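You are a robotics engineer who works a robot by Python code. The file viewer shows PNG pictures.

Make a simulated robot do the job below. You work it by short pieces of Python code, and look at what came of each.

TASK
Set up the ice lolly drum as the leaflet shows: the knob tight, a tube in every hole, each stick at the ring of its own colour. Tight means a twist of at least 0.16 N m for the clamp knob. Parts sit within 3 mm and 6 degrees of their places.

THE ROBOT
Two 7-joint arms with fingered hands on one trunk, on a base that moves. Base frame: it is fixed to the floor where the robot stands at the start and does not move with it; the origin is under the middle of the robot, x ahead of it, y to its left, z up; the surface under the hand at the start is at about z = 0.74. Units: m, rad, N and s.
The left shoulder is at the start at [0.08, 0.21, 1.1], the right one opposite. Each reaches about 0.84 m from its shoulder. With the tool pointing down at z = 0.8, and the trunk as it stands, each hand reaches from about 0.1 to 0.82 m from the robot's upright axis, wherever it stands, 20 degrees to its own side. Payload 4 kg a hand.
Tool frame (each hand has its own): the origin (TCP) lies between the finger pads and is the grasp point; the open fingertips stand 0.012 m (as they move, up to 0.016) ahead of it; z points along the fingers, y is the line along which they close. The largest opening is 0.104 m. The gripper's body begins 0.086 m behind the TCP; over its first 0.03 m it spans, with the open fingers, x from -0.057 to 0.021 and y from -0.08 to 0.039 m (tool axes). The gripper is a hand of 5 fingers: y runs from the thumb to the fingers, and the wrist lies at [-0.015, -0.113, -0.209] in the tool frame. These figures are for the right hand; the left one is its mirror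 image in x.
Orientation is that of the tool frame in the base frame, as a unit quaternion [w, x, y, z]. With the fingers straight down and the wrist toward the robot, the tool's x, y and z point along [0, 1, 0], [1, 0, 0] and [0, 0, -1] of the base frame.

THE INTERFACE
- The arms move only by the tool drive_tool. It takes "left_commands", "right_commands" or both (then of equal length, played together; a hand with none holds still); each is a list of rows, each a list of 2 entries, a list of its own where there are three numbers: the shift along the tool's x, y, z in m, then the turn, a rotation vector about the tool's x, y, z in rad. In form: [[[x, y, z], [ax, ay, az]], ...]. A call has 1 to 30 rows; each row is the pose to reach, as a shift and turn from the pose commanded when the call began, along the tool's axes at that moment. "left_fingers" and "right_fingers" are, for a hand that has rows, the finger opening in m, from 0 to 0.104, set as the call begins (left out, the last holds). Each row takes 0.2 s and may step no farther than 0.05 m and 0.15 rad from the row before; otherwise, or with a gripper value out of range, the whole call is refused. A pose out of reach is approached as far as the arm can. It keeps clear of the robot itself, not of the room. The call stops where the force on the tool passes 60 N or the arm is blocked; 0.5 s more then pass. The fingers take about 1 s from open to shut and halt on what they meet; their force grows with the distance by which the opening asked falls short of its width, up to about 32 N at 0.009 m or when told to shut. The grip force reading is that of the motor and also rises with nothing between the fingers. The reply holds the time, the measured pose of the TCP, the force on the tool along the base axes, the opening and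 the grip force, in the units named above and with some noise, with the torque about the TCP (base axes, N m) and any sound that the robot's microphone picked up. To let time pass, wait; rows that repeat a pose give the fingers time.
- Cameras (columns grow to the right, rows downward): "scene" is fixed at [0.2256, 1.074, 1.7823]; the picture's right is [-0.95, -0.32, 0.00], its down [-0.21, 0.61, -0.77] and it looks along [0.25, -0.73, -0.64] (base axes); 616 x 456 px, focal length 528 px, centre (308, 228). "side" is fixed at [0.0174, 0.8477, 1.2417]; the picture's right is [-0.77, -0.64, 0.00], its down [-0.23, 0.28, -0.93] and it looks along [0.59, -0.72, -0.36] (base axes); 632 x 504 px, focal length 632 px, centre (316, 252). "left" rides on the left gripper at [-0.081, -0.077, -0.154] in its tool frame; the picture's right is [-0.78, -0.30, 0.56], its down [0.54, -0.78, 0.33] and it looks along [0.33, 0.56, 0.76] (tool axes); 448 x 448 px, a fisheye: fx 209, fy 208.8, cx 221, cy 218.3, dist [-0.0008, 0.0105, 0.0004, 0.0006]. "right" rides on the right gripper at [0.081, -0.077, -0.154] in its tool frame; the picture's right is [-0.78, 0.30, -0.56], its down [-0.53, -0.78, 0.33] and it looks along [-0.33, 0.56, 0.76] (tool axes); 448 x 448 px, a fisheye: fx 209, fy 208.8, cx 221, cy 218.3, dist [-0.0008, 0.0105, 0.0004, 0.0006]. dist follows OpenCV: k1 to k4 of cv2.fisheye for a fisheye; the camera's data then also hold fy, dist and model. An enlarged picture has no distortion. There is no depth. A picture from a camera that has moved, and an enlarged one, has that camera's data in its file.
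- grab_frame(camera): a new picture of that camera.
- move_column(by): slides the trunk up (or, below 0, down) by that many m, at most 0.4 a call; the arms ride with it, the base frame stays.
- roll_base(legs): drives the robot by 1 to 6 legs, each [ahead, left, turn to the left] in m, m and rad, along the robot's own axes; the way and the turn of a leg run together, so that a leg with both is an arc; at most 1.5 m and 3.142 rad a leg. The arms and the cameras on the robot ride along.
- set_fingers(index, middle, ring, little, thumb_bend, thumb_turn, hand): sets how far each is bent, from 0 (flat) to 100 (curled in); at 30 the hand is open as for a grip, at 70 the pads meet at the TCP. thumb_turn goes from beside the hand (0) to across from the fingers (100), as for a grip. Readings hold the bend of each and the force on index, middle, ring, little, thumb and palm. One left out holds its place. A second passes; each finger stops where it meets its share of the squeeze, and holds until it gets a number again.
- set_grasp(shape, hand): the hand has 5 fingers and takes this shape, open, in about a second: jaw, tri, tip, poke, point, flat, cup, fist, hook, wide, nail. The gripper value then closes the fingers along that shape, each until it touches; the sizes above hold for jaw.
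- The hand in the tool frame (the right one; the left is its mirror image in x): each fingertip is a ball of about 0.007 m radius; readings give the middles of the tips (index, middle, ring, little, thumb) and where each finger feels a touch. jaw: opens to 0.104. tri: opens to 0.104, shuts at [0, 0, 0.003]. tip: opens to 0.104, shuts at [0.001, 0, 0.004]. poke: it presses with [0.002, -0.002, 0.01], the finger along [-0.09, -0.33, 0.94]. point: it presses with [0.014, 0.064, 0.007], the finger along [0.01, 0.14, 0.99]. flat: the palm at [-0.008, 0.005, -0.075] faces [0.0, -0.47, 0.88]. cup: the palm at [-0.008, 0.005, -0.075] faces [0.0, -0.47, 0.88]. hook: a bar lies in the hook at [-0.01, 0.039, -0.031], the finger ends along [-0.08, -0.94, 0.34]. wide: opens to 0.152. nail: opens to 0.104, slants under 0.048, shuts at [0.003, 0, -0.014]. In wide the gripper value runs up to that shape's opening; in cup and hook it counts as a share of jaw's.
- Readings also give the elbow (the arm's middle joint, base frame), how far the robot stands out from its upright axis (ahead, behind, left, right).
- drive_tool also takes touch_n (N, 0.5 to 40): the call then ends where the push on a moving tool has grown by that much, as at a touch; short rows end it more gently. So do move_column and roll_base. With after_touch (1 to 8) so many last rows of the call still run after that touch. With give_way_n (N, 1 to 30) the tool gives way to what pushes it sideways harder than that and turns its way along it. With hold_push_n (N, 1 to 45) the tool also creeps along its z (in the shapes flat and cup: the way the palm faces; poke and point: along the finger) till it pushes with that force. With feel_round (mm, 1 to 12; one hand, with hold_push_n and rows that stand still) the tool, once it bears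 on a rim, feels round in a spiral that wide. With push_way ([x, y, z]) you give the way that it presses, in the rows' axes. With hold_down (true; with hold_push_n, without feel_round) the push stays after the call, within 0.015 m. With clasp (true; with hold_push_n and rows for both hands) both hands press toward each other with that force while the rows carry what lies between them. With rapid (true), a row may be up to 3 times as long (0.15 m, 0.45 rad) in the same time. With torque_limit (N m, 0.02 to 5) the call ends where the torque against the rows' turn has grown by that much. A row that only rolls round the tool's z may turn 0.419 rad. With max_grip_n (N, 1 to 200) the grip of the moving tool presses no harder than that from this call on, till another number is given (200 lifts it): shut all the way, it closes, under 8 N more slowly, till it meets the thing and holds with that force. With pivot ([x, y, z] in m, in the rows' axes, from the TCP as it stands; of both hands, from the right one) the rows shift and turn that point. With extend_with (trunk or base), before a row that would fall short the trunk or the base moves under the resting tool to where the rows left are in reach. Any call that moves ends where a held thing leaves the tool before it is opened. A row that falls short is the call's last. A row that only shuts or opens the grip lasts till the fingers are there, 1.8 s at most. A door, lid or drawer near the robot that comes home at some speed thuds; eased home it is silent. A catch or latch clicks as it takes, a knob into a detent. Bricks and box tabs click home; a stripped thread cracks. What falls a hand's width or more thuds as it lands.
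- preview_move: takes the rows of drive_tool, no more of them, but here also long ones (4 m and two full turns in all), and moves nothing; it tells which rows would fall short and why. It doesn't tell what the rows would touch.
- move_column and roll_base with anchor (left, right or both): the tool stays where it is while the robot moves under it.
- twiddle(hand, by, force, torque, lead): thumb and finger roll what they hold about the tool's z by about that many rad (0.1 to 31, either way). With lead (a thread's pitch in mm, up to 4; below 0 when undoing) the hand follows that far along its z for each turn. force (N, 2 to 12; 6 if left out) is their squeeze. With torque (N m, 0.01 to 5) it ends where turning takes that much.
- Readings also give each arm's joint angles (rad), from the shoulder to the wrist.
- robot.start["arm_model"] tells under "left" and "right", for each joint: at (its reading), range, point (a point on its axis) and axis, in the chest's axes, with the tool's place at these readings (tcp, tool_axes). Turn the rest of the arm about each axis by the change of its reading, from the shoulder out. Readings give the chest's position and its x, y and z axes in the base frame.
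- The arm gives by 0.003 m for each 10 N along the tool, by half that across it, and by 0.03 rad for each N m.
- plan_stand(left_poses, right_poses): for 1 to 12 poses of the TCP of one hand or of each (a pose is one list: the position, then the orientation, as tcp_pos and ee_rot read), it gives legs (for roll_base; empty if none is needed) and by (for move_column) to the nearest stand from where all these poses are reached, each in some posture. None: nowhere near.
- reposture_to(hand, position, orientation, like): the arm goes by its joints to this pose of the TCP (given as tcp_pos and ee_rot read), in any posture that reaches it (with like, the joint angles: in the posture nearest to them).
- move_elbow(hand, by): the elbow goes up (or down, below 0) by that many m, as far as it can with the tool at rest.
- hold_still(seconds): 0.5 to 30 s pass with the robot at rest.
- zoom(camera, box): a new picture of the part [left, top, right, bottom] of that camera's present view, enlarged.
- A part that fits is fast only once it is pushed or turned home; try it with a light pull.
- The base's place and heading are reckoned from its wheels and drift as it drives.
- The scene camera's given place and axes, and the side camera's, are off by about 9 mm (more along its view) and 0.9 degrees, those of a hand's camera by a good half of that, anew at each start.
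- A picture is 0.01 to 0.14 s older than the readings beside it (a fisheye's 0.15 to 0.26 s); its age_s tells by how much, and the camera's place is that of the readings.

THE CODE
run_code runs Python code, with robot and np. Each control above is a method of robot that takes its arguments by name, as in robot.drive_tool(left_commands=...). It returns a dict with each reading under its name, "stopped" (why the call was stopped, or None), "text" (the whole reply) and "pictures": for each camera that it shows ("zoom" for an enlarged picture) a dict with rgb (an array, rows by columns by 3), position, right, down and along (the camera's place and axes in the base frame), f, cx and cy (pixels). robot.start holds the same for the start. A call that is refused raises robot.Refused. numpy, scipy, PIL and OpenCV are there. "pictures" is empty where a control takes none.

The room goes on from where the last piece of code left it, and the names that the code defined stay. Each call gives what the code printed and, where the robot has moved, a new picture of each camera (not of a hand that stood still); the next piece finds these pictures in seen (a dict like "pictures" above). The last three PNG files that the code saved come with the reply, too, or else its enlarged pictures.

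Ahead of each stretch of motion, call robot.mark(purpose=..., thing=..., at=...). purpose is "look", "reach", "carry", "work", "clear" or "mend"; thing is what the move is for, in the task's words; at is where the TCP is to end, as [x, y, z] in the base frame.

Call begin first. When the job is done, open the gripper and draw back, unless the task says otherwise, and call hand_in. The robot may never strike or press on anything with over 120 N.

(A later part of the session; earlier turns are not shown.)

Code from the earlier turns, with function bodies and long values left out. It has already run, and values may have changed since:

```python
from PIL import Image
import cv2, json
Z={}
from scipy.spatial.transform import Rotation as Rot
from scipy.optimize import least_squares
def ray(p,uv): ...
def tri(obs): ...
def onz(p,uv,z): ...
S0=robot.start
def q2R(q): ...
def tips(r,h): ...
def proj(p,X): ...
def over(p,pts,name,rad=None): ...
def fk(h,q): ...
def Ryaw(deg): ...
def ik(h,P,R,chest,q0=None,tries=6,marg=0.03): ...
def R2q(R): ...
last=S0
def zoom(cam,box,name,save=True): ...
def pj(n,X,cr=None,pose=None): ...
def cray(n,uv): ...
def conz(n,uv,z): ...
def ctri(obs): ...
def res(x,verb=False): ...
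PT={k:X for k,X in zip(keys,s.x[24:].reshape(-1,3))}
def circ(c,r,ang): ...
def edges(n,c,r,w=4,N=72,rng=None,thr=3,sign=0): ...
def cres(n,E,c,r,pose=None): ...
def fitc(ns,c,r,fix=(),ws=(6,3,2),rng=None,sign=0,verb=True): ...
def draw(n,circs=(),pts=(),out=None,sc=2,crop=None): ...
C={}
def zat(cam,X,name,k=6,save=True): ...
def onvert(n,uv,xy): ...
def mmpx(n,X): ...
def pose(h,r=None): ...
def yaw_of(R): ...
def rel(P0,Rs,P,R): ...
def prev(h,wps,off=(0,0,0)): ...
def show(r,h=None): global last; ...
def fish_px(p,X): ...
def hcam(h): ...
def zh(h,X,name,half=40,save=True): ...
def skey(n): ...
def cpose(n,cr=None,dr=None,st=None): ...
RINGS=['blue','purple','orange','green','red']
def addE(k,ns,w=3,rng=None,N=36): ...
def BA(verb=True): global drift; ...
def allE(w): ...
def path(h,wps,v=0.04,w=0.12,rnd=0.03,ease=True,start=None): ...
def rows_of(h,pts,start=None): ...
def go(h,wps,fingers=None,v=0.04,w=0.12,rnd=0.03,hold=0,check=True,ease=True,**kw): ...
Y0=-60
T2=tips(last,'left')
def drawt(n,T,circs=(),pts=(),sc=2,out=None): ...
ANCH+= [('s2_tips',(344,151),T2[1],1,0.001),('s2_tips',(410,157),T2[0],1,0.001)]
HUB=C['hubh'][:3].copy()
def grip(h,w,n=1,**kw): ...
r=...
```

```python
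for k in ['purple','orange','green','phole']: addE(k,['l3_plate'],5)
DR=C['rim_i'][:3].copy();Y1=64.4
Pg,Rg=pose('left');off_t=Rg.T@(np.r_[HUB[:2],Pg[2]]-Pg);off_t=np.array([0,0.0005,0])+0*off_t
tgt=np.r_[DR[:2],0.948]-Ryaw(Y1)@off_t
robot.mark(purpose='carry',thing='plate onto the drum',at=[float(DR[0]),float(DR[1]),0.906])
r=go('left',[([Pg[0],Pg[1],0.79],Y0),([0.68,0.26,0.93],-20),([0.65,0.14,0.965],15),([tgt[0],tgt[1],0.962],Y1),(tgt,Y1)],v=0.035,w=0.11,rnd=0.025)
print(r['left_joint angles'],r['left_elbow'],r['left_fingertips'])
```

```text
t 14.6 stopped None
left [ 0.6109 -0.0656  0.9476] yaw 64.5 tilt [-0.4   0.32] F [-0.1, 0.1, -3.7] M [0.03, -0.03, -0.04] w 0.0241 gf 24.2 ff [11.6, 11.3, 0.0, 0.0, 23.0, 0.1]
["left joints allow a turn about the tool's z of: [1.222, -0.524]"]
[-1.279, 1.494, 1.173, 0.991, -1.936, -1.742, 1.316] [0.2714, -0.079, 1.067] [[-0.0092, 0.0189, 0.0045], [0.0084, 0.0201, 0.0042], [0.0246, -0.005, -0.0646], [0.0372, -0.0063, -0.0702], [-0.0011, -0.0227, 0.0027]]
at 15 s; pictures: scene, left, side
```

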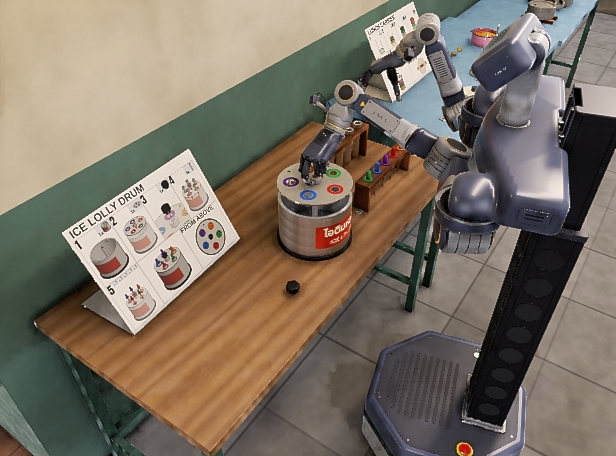

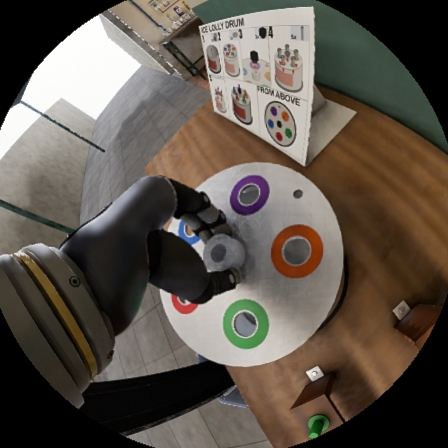

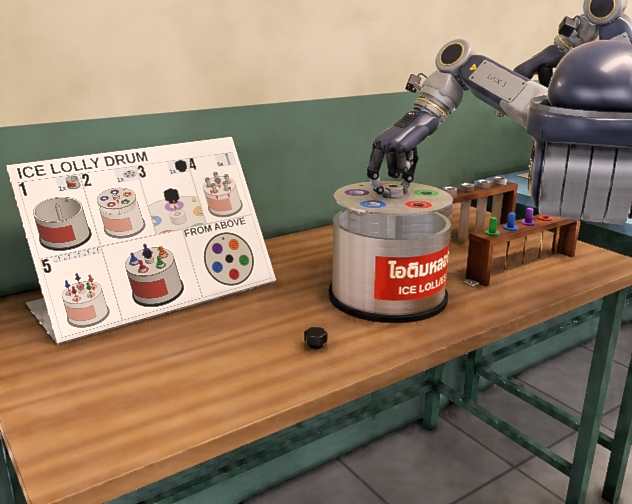

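```python
BA(False)
pc=np.mean([C[k][:3] for k in RINGS],0);a0=np.arctan2(*(C['phole'][:2]-pc[:2])[::-1])
Rz=lambda a:Rot.from_euler('z',a).as_matrix()
PM={k:np.r_[Rz(-a0)@(C[k][:3]-pc),C[k][3]] for k in RINGS+['phole','plate','hubh']}
for k in PM: print(k,PM[k],np.hypot(*PM[k][:2]).round(4),np.degrees(np.arctan2(PM[k][1],PM[k][0])).round(1))
_cp=cpose
def fit_body(model,ns,x,ws=(8,4,2),skip=(),rngs={},free=range(6)):
    """x: position, tilt x, tilt y, yaw. Edges are sought in the body's frame."""
    global cpose
    x=np.array(x,float);base={n:_cp(n) for n in ns};free=list(free)
    def Rb(x): return Rot.from_rotvec([x[3],x[4],0]).as_matrix()@Rz(x[5])
    def loc(n,x): o,R=base[n];B=Rb(x);return B.T@(o-x[:3]),B.T@R
    for w in ws:
        Es={}
        try:
            cpose=lambda n,*a:loc(n,x)
            for n in ns:
                for k,c in model.items():
                    if (k,n) in skip: continue
                    E=edges(n,c[:3],c[3],w,N=40,rng=rngs.get(k))
                    if len(E)>5: Es[k,n]=E
        finally: cpose=_cp
        def f(y):
            xx=x.copy();xx[free]=y;return np.concatenate([cres(n,E,model[k][:3],model[k][3],loc(n,xx)) for (k,n),E in Es.items()])
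        x[free]=least_squares(f,x[free],loss='cauchy',f_scale=.6,x_scale=1e-3).x
    print(x[:3],np.degrees(x[3:]).round(2),{k[0][:3]+'/'+k[1]:round(float(np.median(np.abs(cres(k[1],E,model[k[0]][:3],model[k[0]][3],loc(k[1],x))))),1) for k,E in Es.items()})
    return x,loc
def draw_body(n,model,x,loc,sc=2):
    global cpose
    try:
        cpose=lambda n,*a:loc(n,x);draw(n,list(model.values()),sc=sc)
    finally: cpose=_cp
zat('side',[DR[0],DR[1],0.92],'s4',4.5,False);zat('scene',[DR[0],DR[1],0.92],'c4',6,False);zh('left',[DR[0]+.005,DR[1],0.935],'l4',100,False)
PMr={k:PM[k] for k in RINGS+['phole','plate']}
x0=[0.6105,-0.065,0.9355,0,0,np.radians(-15.3)]
xl,locl=fit_body(PMr,['l4'],x0,skip=[('blue','l4'),('red','l4')],rngs={'plate':(-70,70)})
xp,loc=fit_body(PMr,['s4','c4'],xl,ws=(6,3,2),rngs={'plate':(90,270)})
draw_body('s4',PM,xp,loc);draw_body('c4',PM,xp,loc);draw_body('l4',PM,xl,locl)
print(C['rim_i'],PT['stud'],PT['pin'],Z['l4']['position'],hcam('left')['position'])
```

```text
blue [-0.0205  0.0628 -0.      0.0229] 0.0661 108.1
purple [0.0534 0.0389 0.     0.0229] 0.0661 36.1
orange [ 0.0535 -0.0388  0.      0.0229] 0.0661 -35.9
green [-0.0203 -0.0629 -0.      0.0229] 0.0661 -107.9
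red [-0.0661 -0.0001 -0.      0.0229] 0.0661 -180.0
phole [ 0.0881  0.     -0.      0.0046] 0.0881 0.0
plate [ 0.     -0.0003 -0.      0.1051] 0.0003 -84.5
hubh [0.     0.     0.0177 0.0085] 0.0 56.1
[ 0.6106 -0.065   0.9337] [ -0.03  -0.18 -14.92] {'pur/l4': 0.1, 'ora/l4': 0.2, 'gre/l4': 0.2, 'pho/l4': 0.1, 'pla/l4': 0.3}
[ 0.61   -0.0666  0.9347] [  0.21   0.25 -14.92] {'blu/s4': 0.2, 'pur/s4': 0.2, 'ora/s4': 0.6, 'gre/s4': 0.2, 'red/s4': 0.1, 'pho/s4': 0.1, 'pla/s4': 0.2, 'blu/c4': 0.1, 'pur/c4': 0.1, 'ora/c4': 0.4, 'gre/c4': 0.1, 'red/c4': 0.1, 'pho/c4': 0.2, 'pla/c4': 0.3}
[ 0.6082 -0.0639  0.8898  0.0967] [ 0.608  -0.0636  0.9206] [ 0.6931 -0.0871  0.9016] [ 0.6511 -0.1715  1.1006] [ 0.6509 -0.1709  1.0995]
at 15 s; pictures: s4_o.png, c4_o.png, l4_o.png
```

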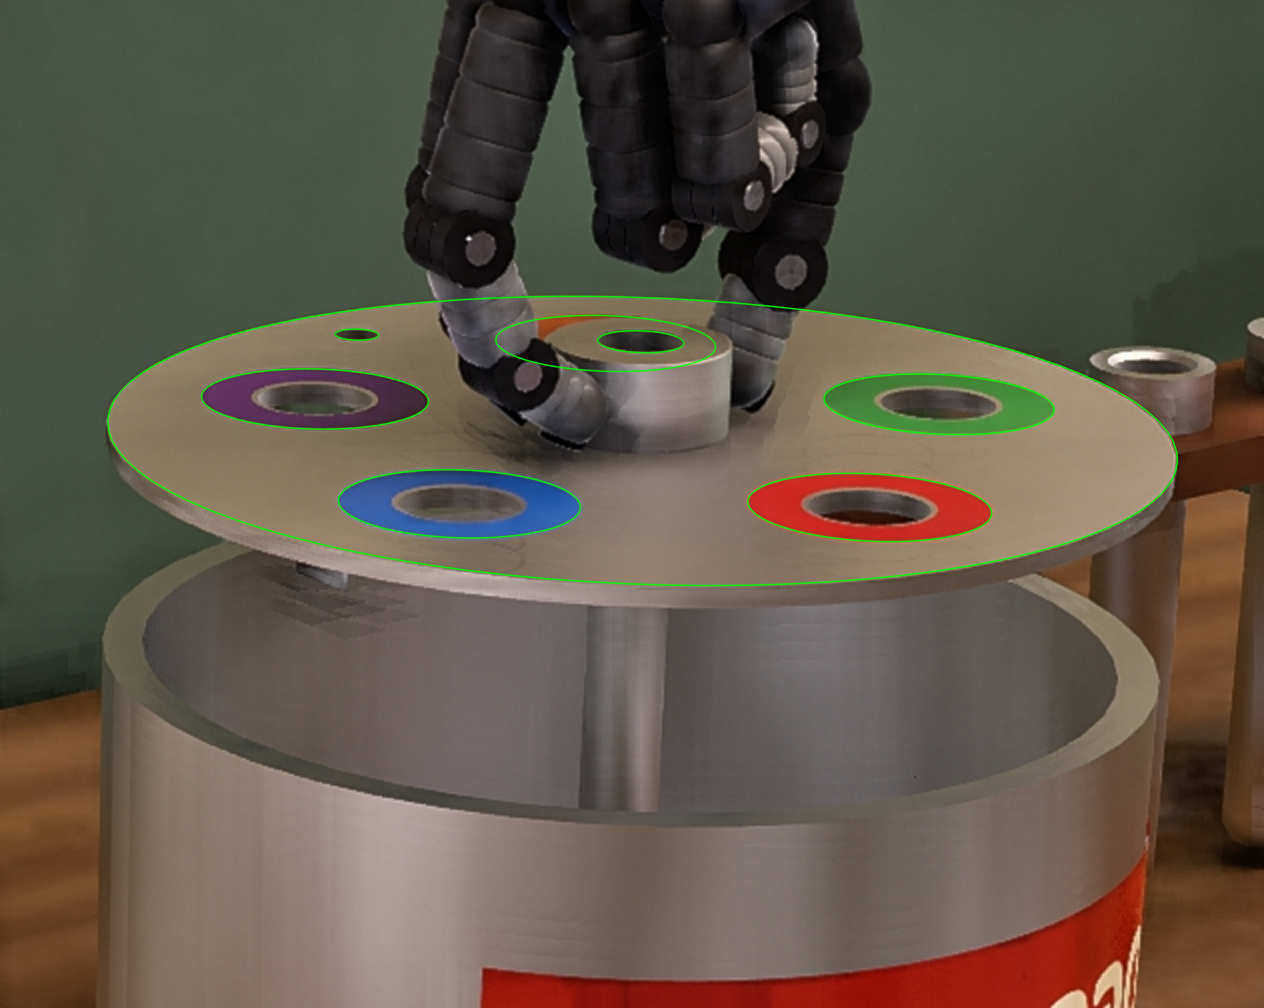

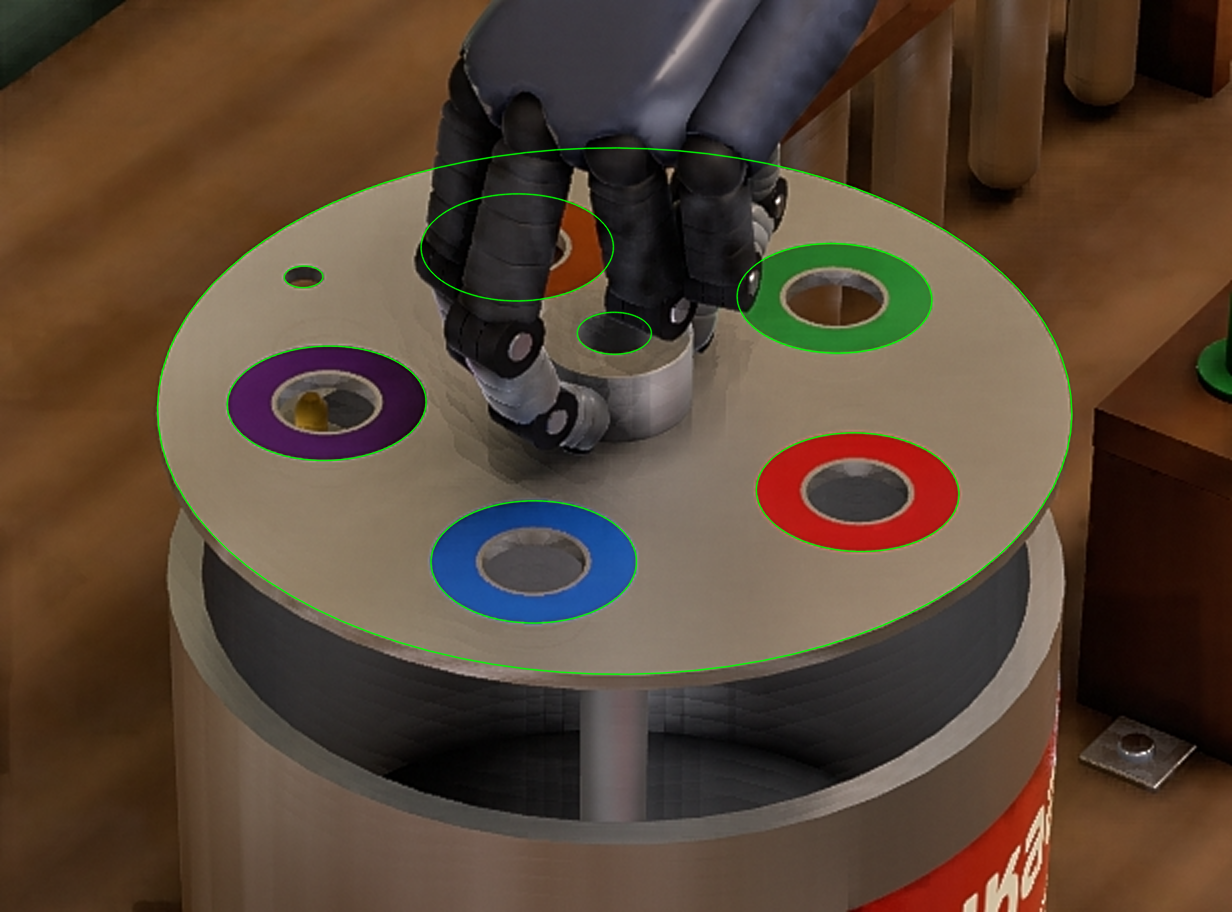

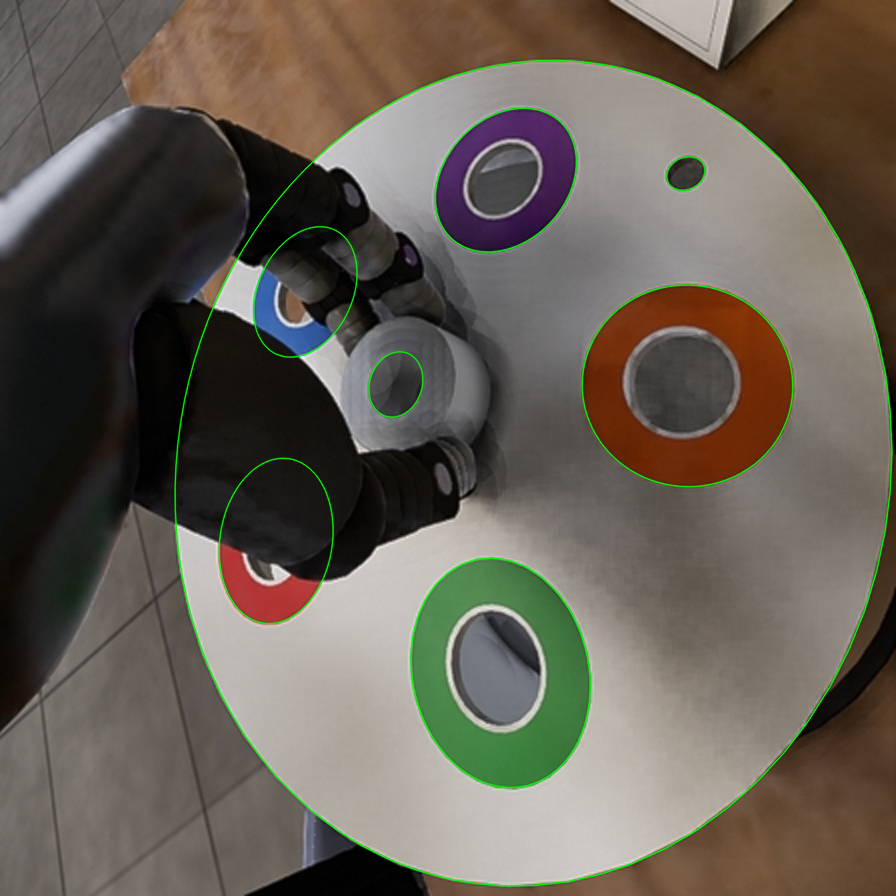

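```python
def lower(h,dxy,dz,dyaw=0,step=0.005,first=2,dR=None,**kw):
    P0,Rs=pose(h);n=int(np.ceil(abs(dz)/step));pts=[]
    for i in range(1,n+1):
        s=min(1,i/first);Rr=Rz(np.radians(dyaw)*s)@Rs
        if dR is not None: Rr=Rot.from_rotvec(np.array(dR)*s).as_matrix()@Rr
        pts.append((P0+[dxy[0]*s,dxy[1]*s,dz*i/n],Rr))
    a={h+'_commands':rows_of(h,pts)};a.update(kw)
    return show(robot.drive_tool(**a),h)
r=lower('left',(-0.0019,0.0025),-0.0425,-0.38,touch_n=6)
zat('side',[DR[0],DR[1],0.90],'s5',4.5,False);zat('scene',[DR[0],DR[1],0.90],'c5',6,False)
xp,loc=fit_body(PMr,['s5','c5'],[DR[0],DR[1],0.9347+r['left_tcp_pos'][2]-0.9476,0,0,np.radians(-15.3)],ws=(8,4,2),rngs={'plate':(90,270)})
draw_body('s5',PM,xp,loc);draw_body('c5',PM,xp,loc)
```

```text
t 16.7 stopped None
left [ 0.6086 -0.0629  0.9071] yaw 64.1 tilt [-0.22  0.05] F [1.2, 2.5, -1.5] M [0.02, -0.04, 0.02] w 0.024 gf 24.9 ff [12.3, 12.6, 0.0, 0.1, 22.8, 0.0]
["left joints allow a turn about the tool's z of: [4.014, -0.698]"]
[ 0.608  -0.0645  0.8939] [  0.1    0.08 -15.29] {'blu/s5': 0.2, 'pur/s5': 0.1, 'ora/s5': 0.5, 'gre/s5': 0.2, 'red/s5': 0.1, 'pho/s5': 0.2, 'pla/s5': 0.2, 'blu/c5': 0.1, 'pur/c5': 0.1, 'ora/c5': 0.5, 'gre/c5': 0.1, 'red/c5': 0.1, 'pho/c5': 0.3, 'pla/c5': 0.5}
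at 17 s; pictures: scene, left, side, s5_o.png, c5_o.png
```

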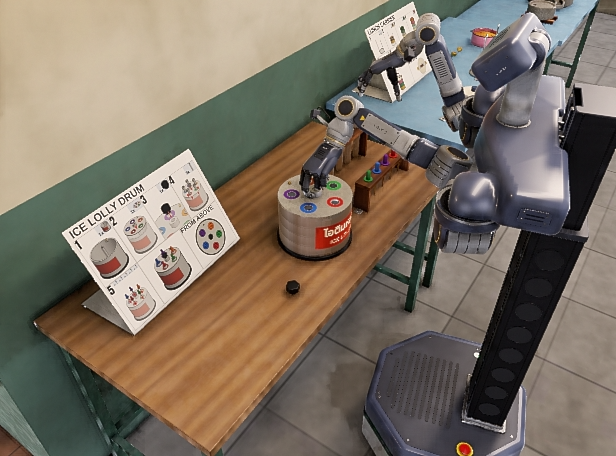

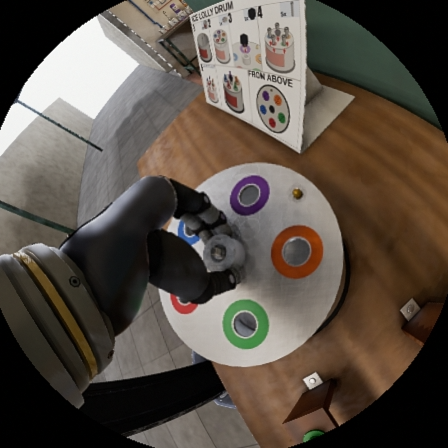

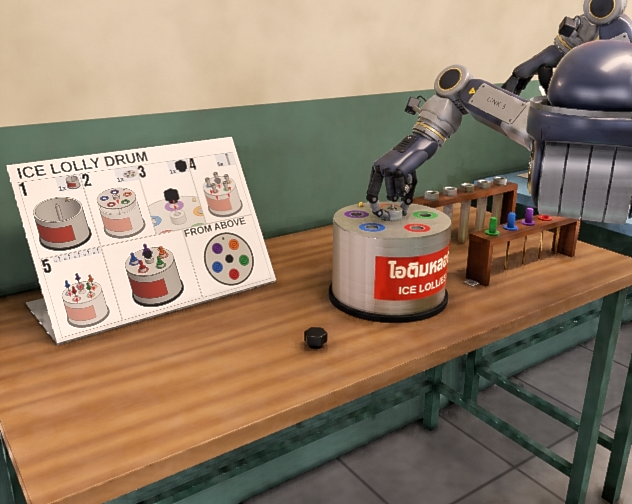

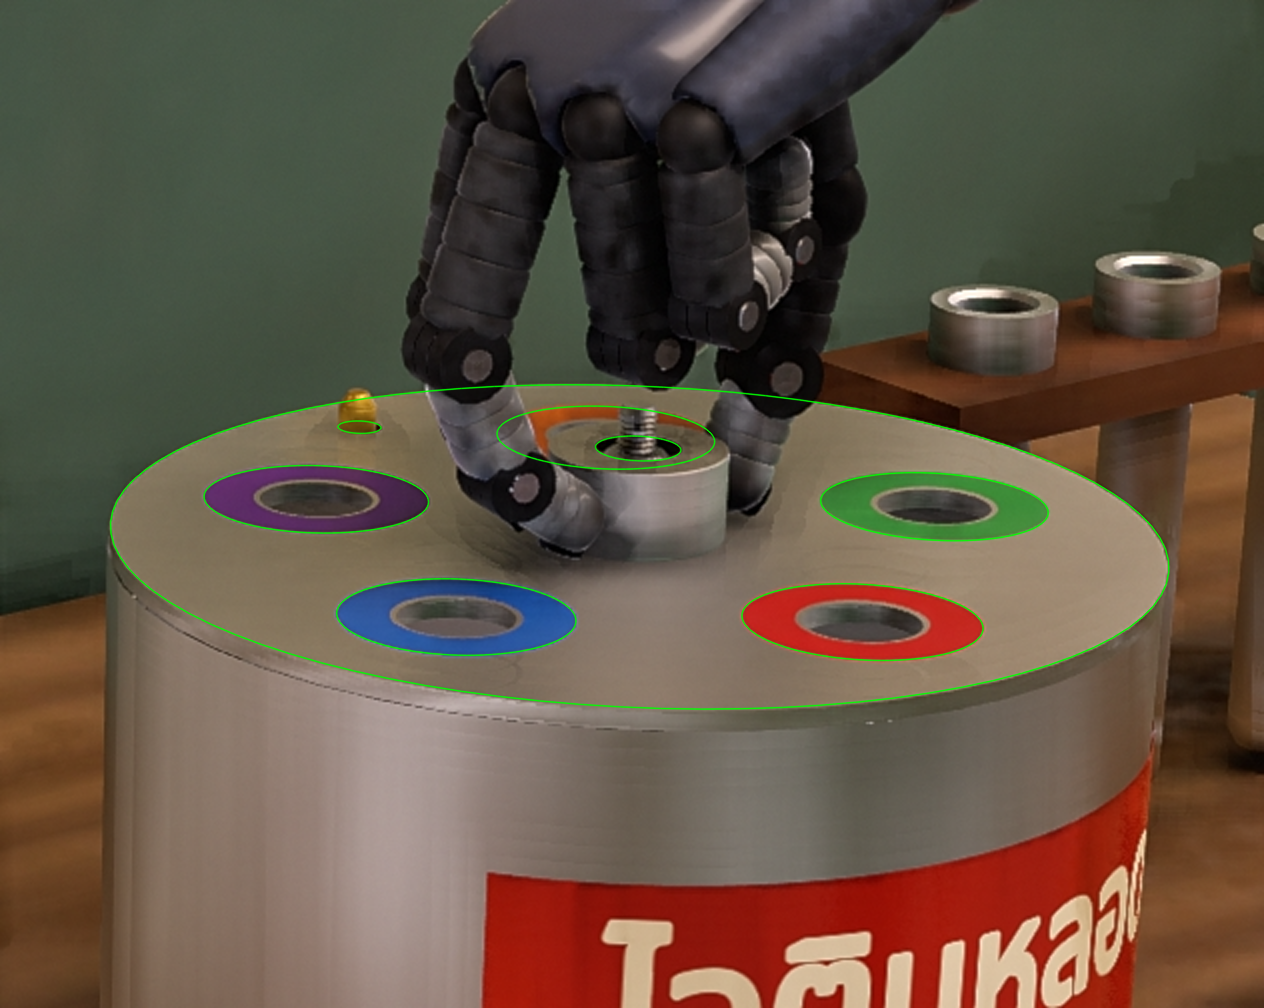

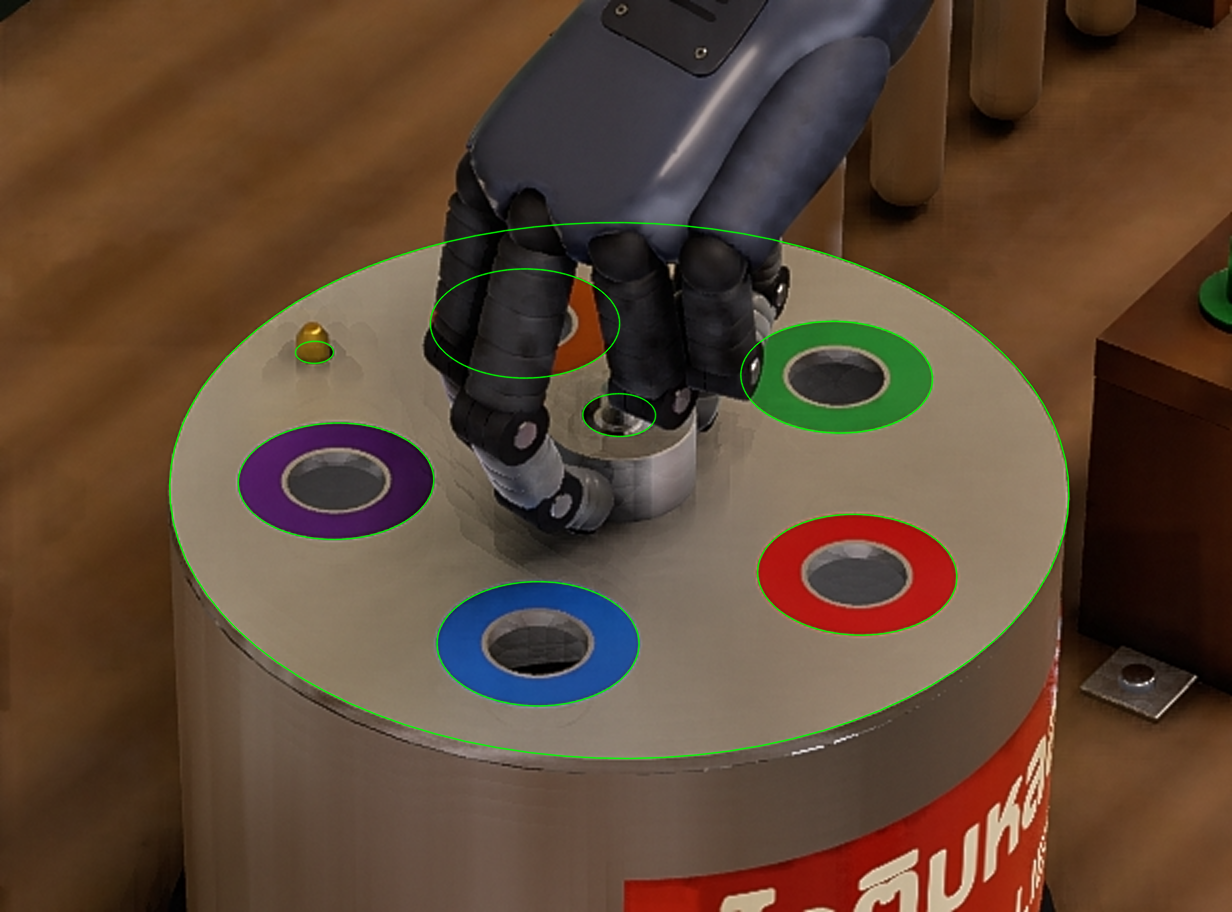

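```python
KN=PT['knob'].copy();print(KN)
robot.mark(purpose='clear',thing='plate',at=[float(DR[0]),float(DR[1]),0.95])
r=grip('left',0.06)
P,_=pose('left')
robot.mark(purpose='reach',thing='clamp knob',at=[float(KN[0]),float(KN[1]),0.761])
r=go('left',[([P[0],P[1],0.955],64),([0.60,0.09,0.955],25),([KN[0],KN[1],0.90],7),([KN[0],KN[1],0.805],7)],v=0.038,w=0.12,rnd=0.025)
print(r['left_joint angles'],r['left_elbow'])
zh('left',KN,'l6_knob',30,False);zat('side',[DR[0],DR[1],0.90],'s6',4.5,False);zat('scene',[DR[0],DR[1],0.90],'c6',6,False)
draw('l6_knob',[np.r_[KN,0.018]],[KN]);draw('s6');draw('c6')
```

```text
[0.5901 0.169  0.764 ]
t 18.2 stopped None
left [ 0.6084 -0.0648  0.906 ] yaw 64.1 tilt [-0.15  0.39] F [0.6, 0.5, 2.1] M [0.07, -0.04, 0.04] w 0.0618 gf 0.0 ff [1.9, 0.5, 0.0, 0.0, 0.0, 0.1]
["left joints allow a turn about the tool's z of: [4.014, -0.698]"]
[[-0.0088, 0.038, 0.0043], [0.0074, 0.0391, 0.0047]] [-0.0007, -0.0385, 0.0029]
t 21.4 stopped None
left [0.5892 0.1703 0.8043] yaw 6.8 tilt [ 0.02 -0.32] F [0.7, -0.1, -0.1] M [0.02, 0.01, 0.02] w 0.059 gf 0.1 ff [0.0, 0.0, 0.0, 0.0, 0.1, 0.0]
["left joints allow a turn about the tool's z of: [2.443, -3.316]"]
[-1.185, 1.302, 1.77, 2.016, -0.752, -1.065, -0.887] [0.2931, -0.0666, 1.0228]
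at 21 s; pictures: scene, left, side, l6_knob_o.png, s6_o.png, c6_o.png
```

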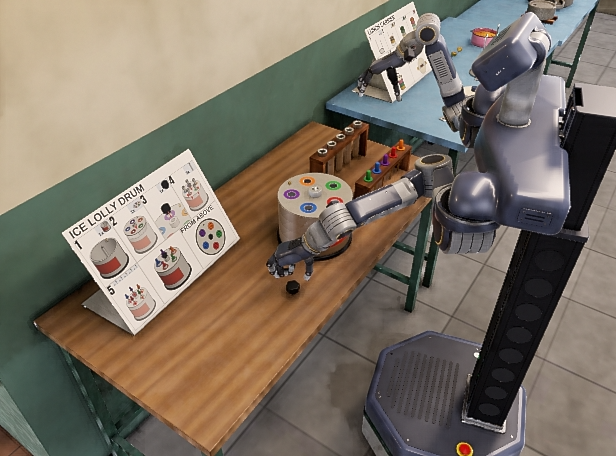

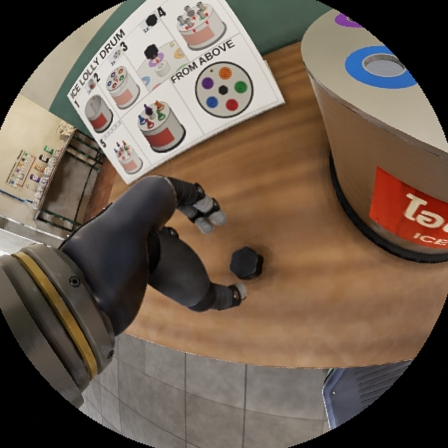

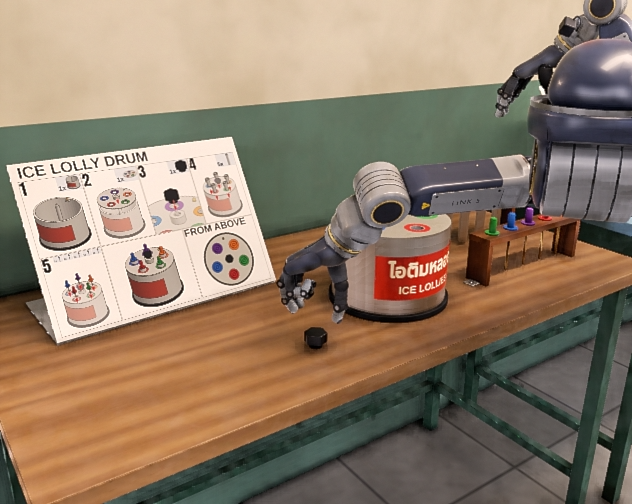

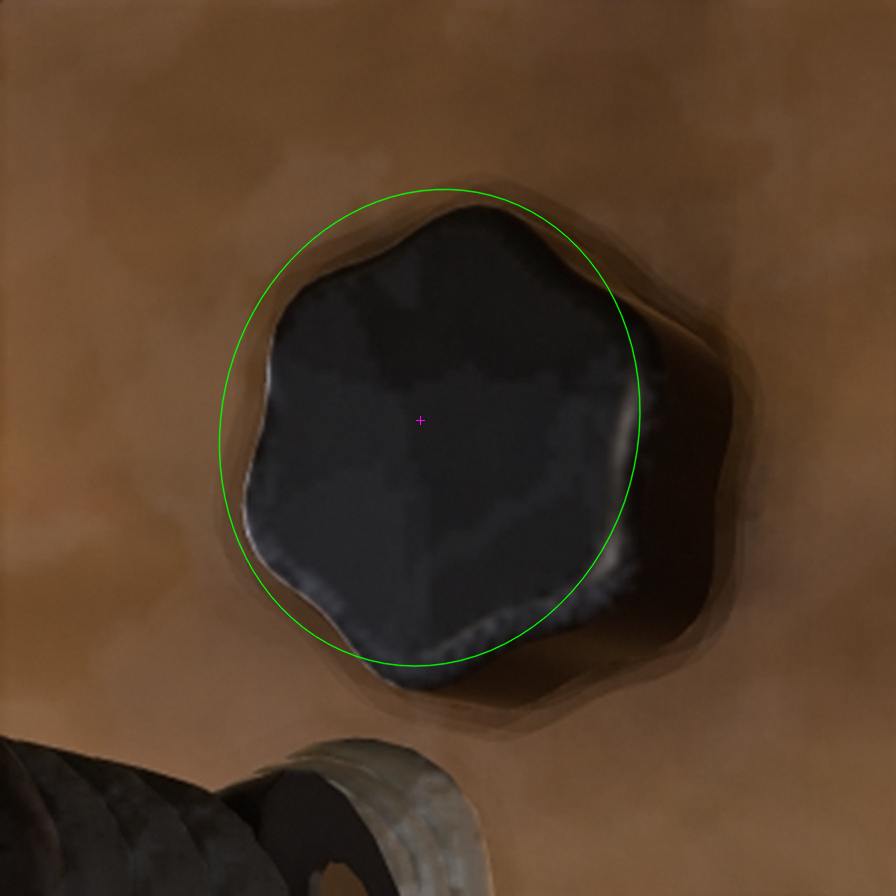

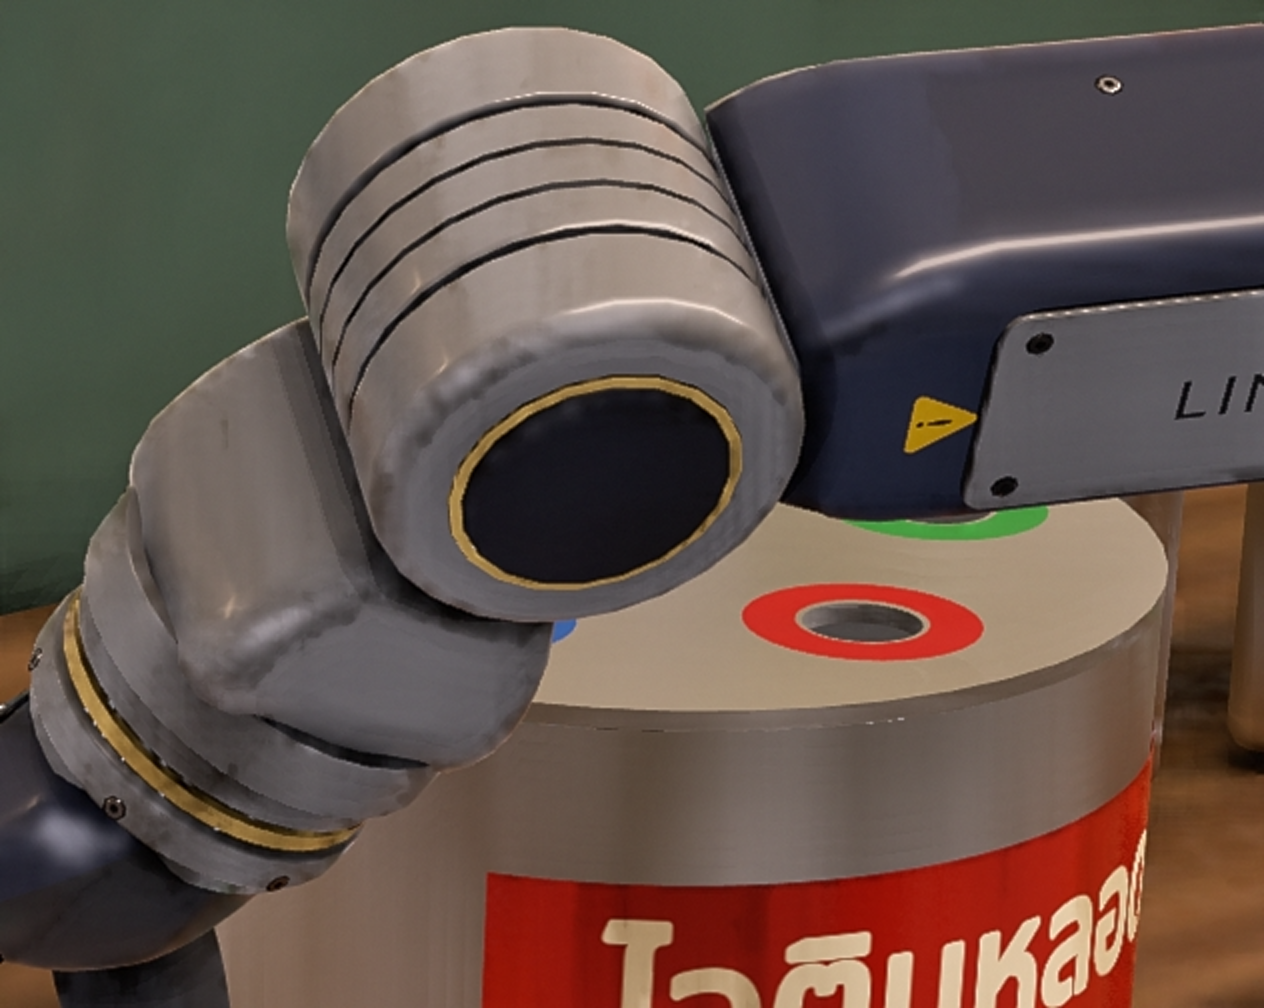

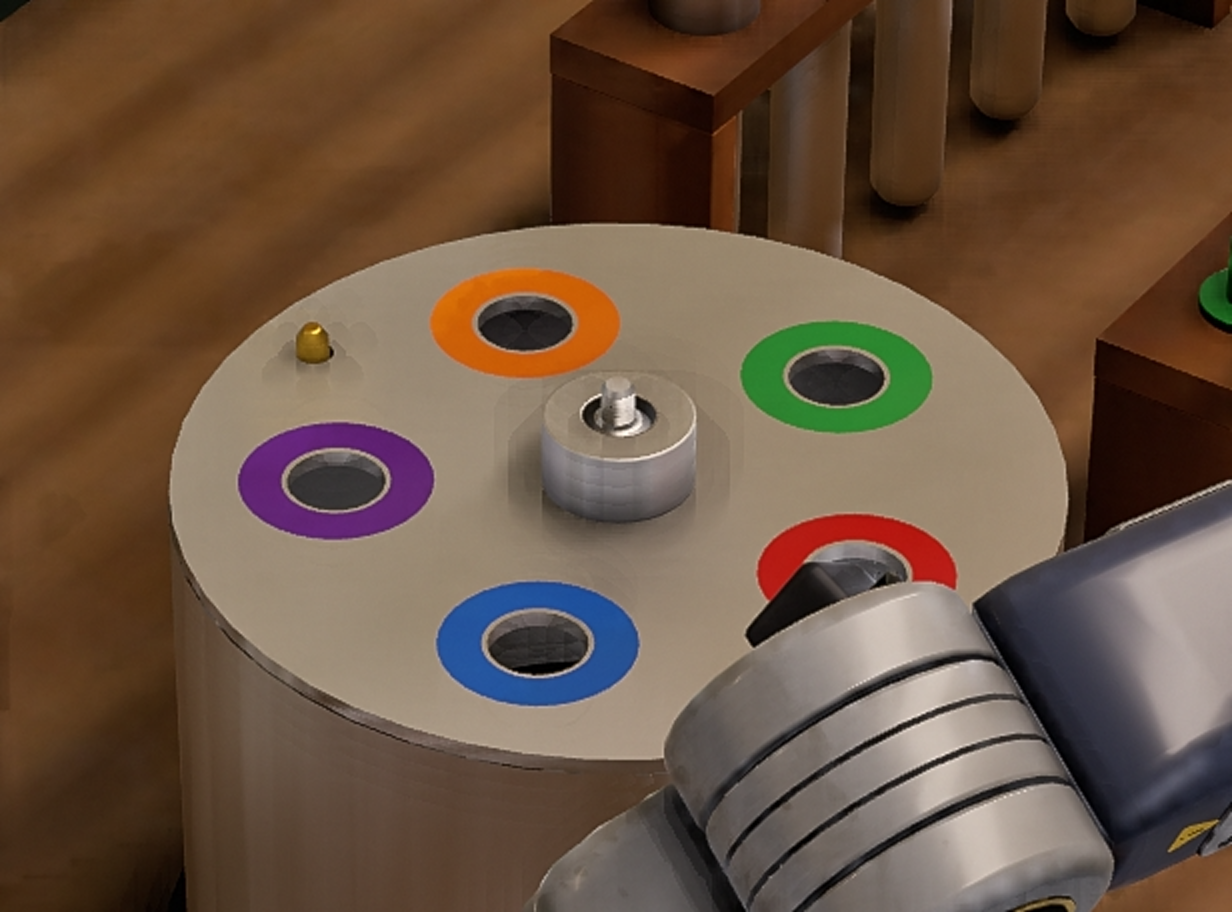

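```python
lb=np.array([conz('l6_knob',np.array(u)/2,0.763) for u in [(480,207),(660,345),(625,585),(410,688),(250,535),(285,305)]])
kc=lb.mean(0);print(kc,np.hypot(*(lb-kc)[:,:2].T),np.degrees(np.arctan2((lb-kc)[:,1],(lb-kc)[:,0])))
CAMT={h:np.mean([pose(h,S0)[1].T@(S0['pictures'][h]['position']-pose(h,S0)[0]),[-0.081 if h=='left' else 0.081,-0.077,-0.154]],0) for h in('left','right')}
def fuse(h):
    P,R=pose(h);p=robot.grab_frame(camera=h)['pictures'][h];Pc=np.array(p['position'])-R@CAMT[h]
    print('tcp',P,'by camera',Pc);last[h+'_tcp_pos']=list((P+Pc)/2)
fuse('left')
K2=0.6*kc+0.4*KN;print(K2)
r=go('left',[([K2[0],K2[1],0.761],7)],v=0.018)
if r['stopped'] is None and abs(r['left_contact_force'][2])<3: r=grip('left',0.0,max_grip_n=15)
print(r['left_touch'])
zat('side',[KN[0],KN[1],0.765],'s7',7,False);zh('left',KN,'l7',35,False);draw('s7');draw('l7')
```

```text
[0.5882 0.1678 0.763 ] [0.0181 0.0185 0.0182 0.0183 0.0183 0.0187] [ -25.9711  -88.2538 -144.7238  153.6332   93.1378   34.3589]
tcp [0.5892 0.1703 0.8043] by camera [0.5894 0.1685 0.8043]
[0.589  0.1683 0.7634]
t 22.5 stopped None
left [0.5888 0.1702 0.7604] yaw 7.5 tilt [-0.1   0.24] F [0.4, 0.1, 0.2] M [0.01, -0.01, 0.02] w 0.059 gf 0.0 ff [0.1, 0.0, 0.0, 0.0, 0.0, 0.0]
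["left joints allow a turn about the tool's z of: [2.443, -0.524]"]
t 24.2 stopped None
left [0.5889 0.1699 0.7607] yaw 7.5 tilt [-0.1   0.24] F [-1.0, -0.8, 1.6] M [0.0, -0.01, 0.04] w 0.0318 gf 6.8 ff [0.9, 0.9, 0.0, 0.1, 2.1, 0.0]
["left joints allow a turn about the tool's z of: [2.443, -0.524]"]
[[-0.0092, 0.0185, 0.0043], [0.0095, 0.022, 0.0033]] [0.0, -0.0265, 0.003]
[[-0.006, 0.0147, 0.004], [0.0076, 0.0155, 0.0035], None, None, [0.001, -0.0194, 0.0021]]
at 24 s; pictures: scene, left, side, s7_o.png, l7_o.png
```

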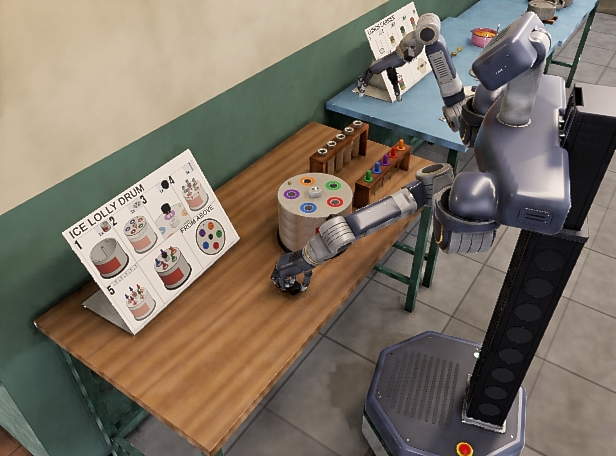

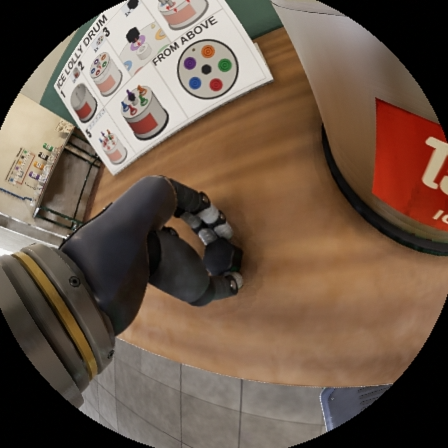

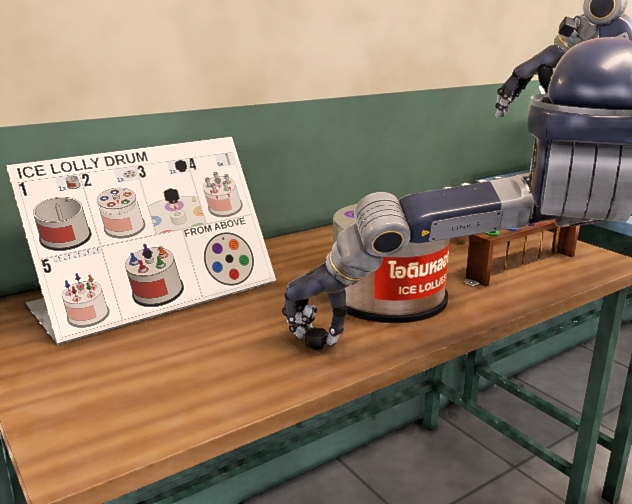

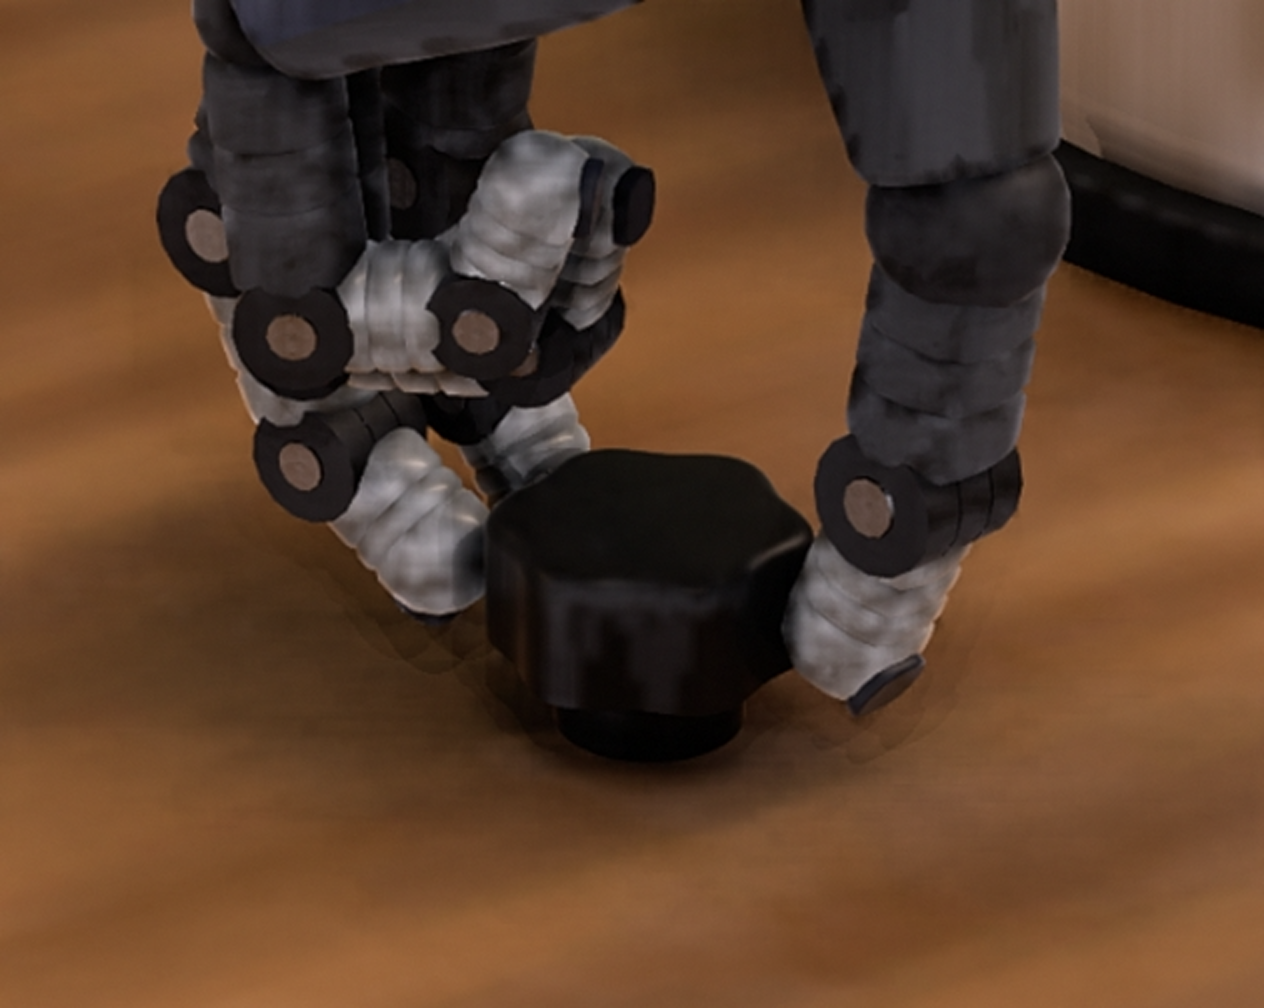

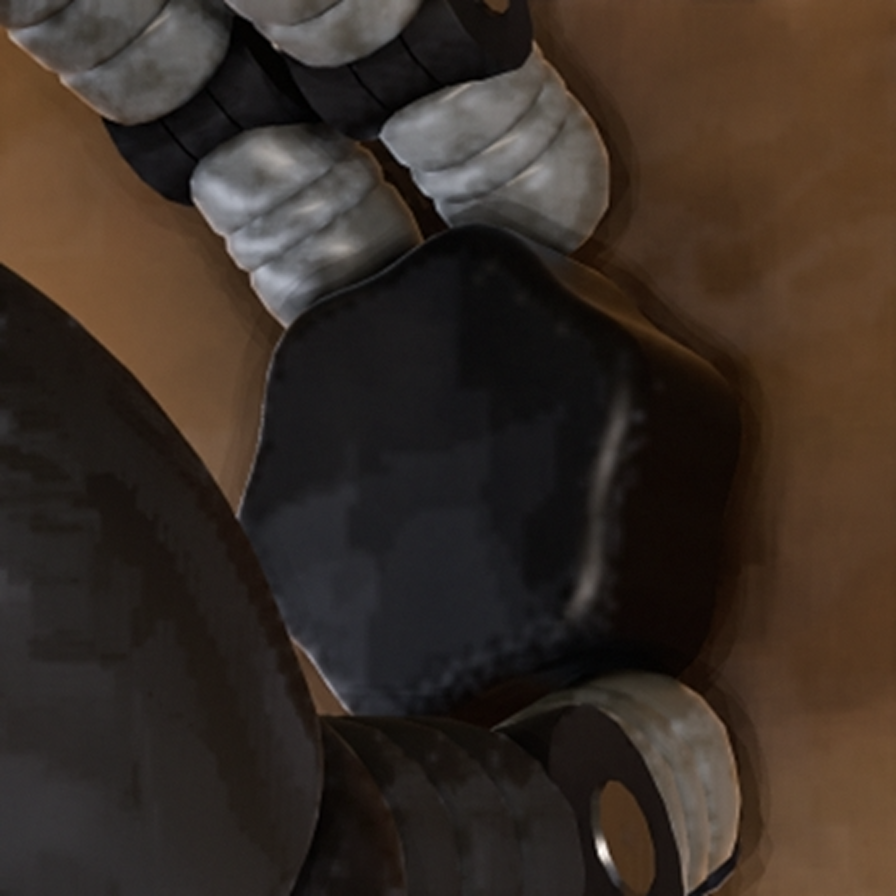

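```python
P,R=pose('left');YK=80
off_t=np.array([0.0005,-0.001,0]);tgt=np.r_[DR[:2],0.950]-Ryaw(YK)@off_t
robot.mark(purpose='carry',thing='clamp knob onto the stud',at=[float(DR[0]),float(DR[1]),0.938])
pts=[(P,R)]+path('left',[([P[0],P[1],0.81],7),([0.595,0.15,0.95],15),([0.60,0.04,0.972],50),([tgt[0],tgt[1],0.966],YK),(tgt,YK)],v=0.036,w=0.12,rnd=0.025)
rows=rows_of('left',pts);t=robot.preview_move(left_commands=rows)['text'];print(t[:200],len(rows))
if 'every row' in t:
    r=show(robot.drive_tool(left_commands=rows),'left');print(r['left_touch'],r['left_fingertips'],r['left_joint angles'],r['left_elbow'])
    zat('side',[DR[0],DR[1],0.93],'s8',8,False);zat('scene',[DR[0],DR[1],0.93],'c8',9,False);zh('left',[DR[0],DR[1],0.945],'l8',35,False);draw('s8');draw('c8');draw('l8')
```

```text
every row is in reach
left fingertips at the last pose, as now bent (base frame): [[0.621, -0.046, 0.946], [0.604, -0.04, 0.946], [0.582, -0.065, 1.006], [0.571, -0.065, 1.012], [0.604, -0.089, 0.947] 18
t 28.3 stopped None
left [ 0.609  -0.0637  0.9498] yaw 79.8 tilt [ 0.22 -0.13] F [0.2, -0.2, -0.4] M [-0.01, 0.01, 0.03] w 0.0286 gf 15.0 ff [4.3, 9.2, 0.1, 0.1, 13.5, 0.0]
["left joints allow a turn about the tool's z of: [1.396, -0.349]"]
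[[-0.005, 0.0141, 0.0038], [0.0087, 0.0158, 0.0039], None, None, [0.0004, -0.0191, 0.0037]] [[-0.0083, 0.0171, 0.0029], [0.0091, 0.0208, 0.0042], [0.0254, -0.0043, -0.0659], [0.0367, -0.0068, -0.0707], [0.0, -0.0234, 0.0032]] [-1.192, 1.534, 1.211, 0.831, -1.962, -1.885, 1.604] [0.293, -0.0751, 1.0847]
at 28 s; pictures: scene, left, side, s8_o.png, c8_o.png, l8_o.png
```

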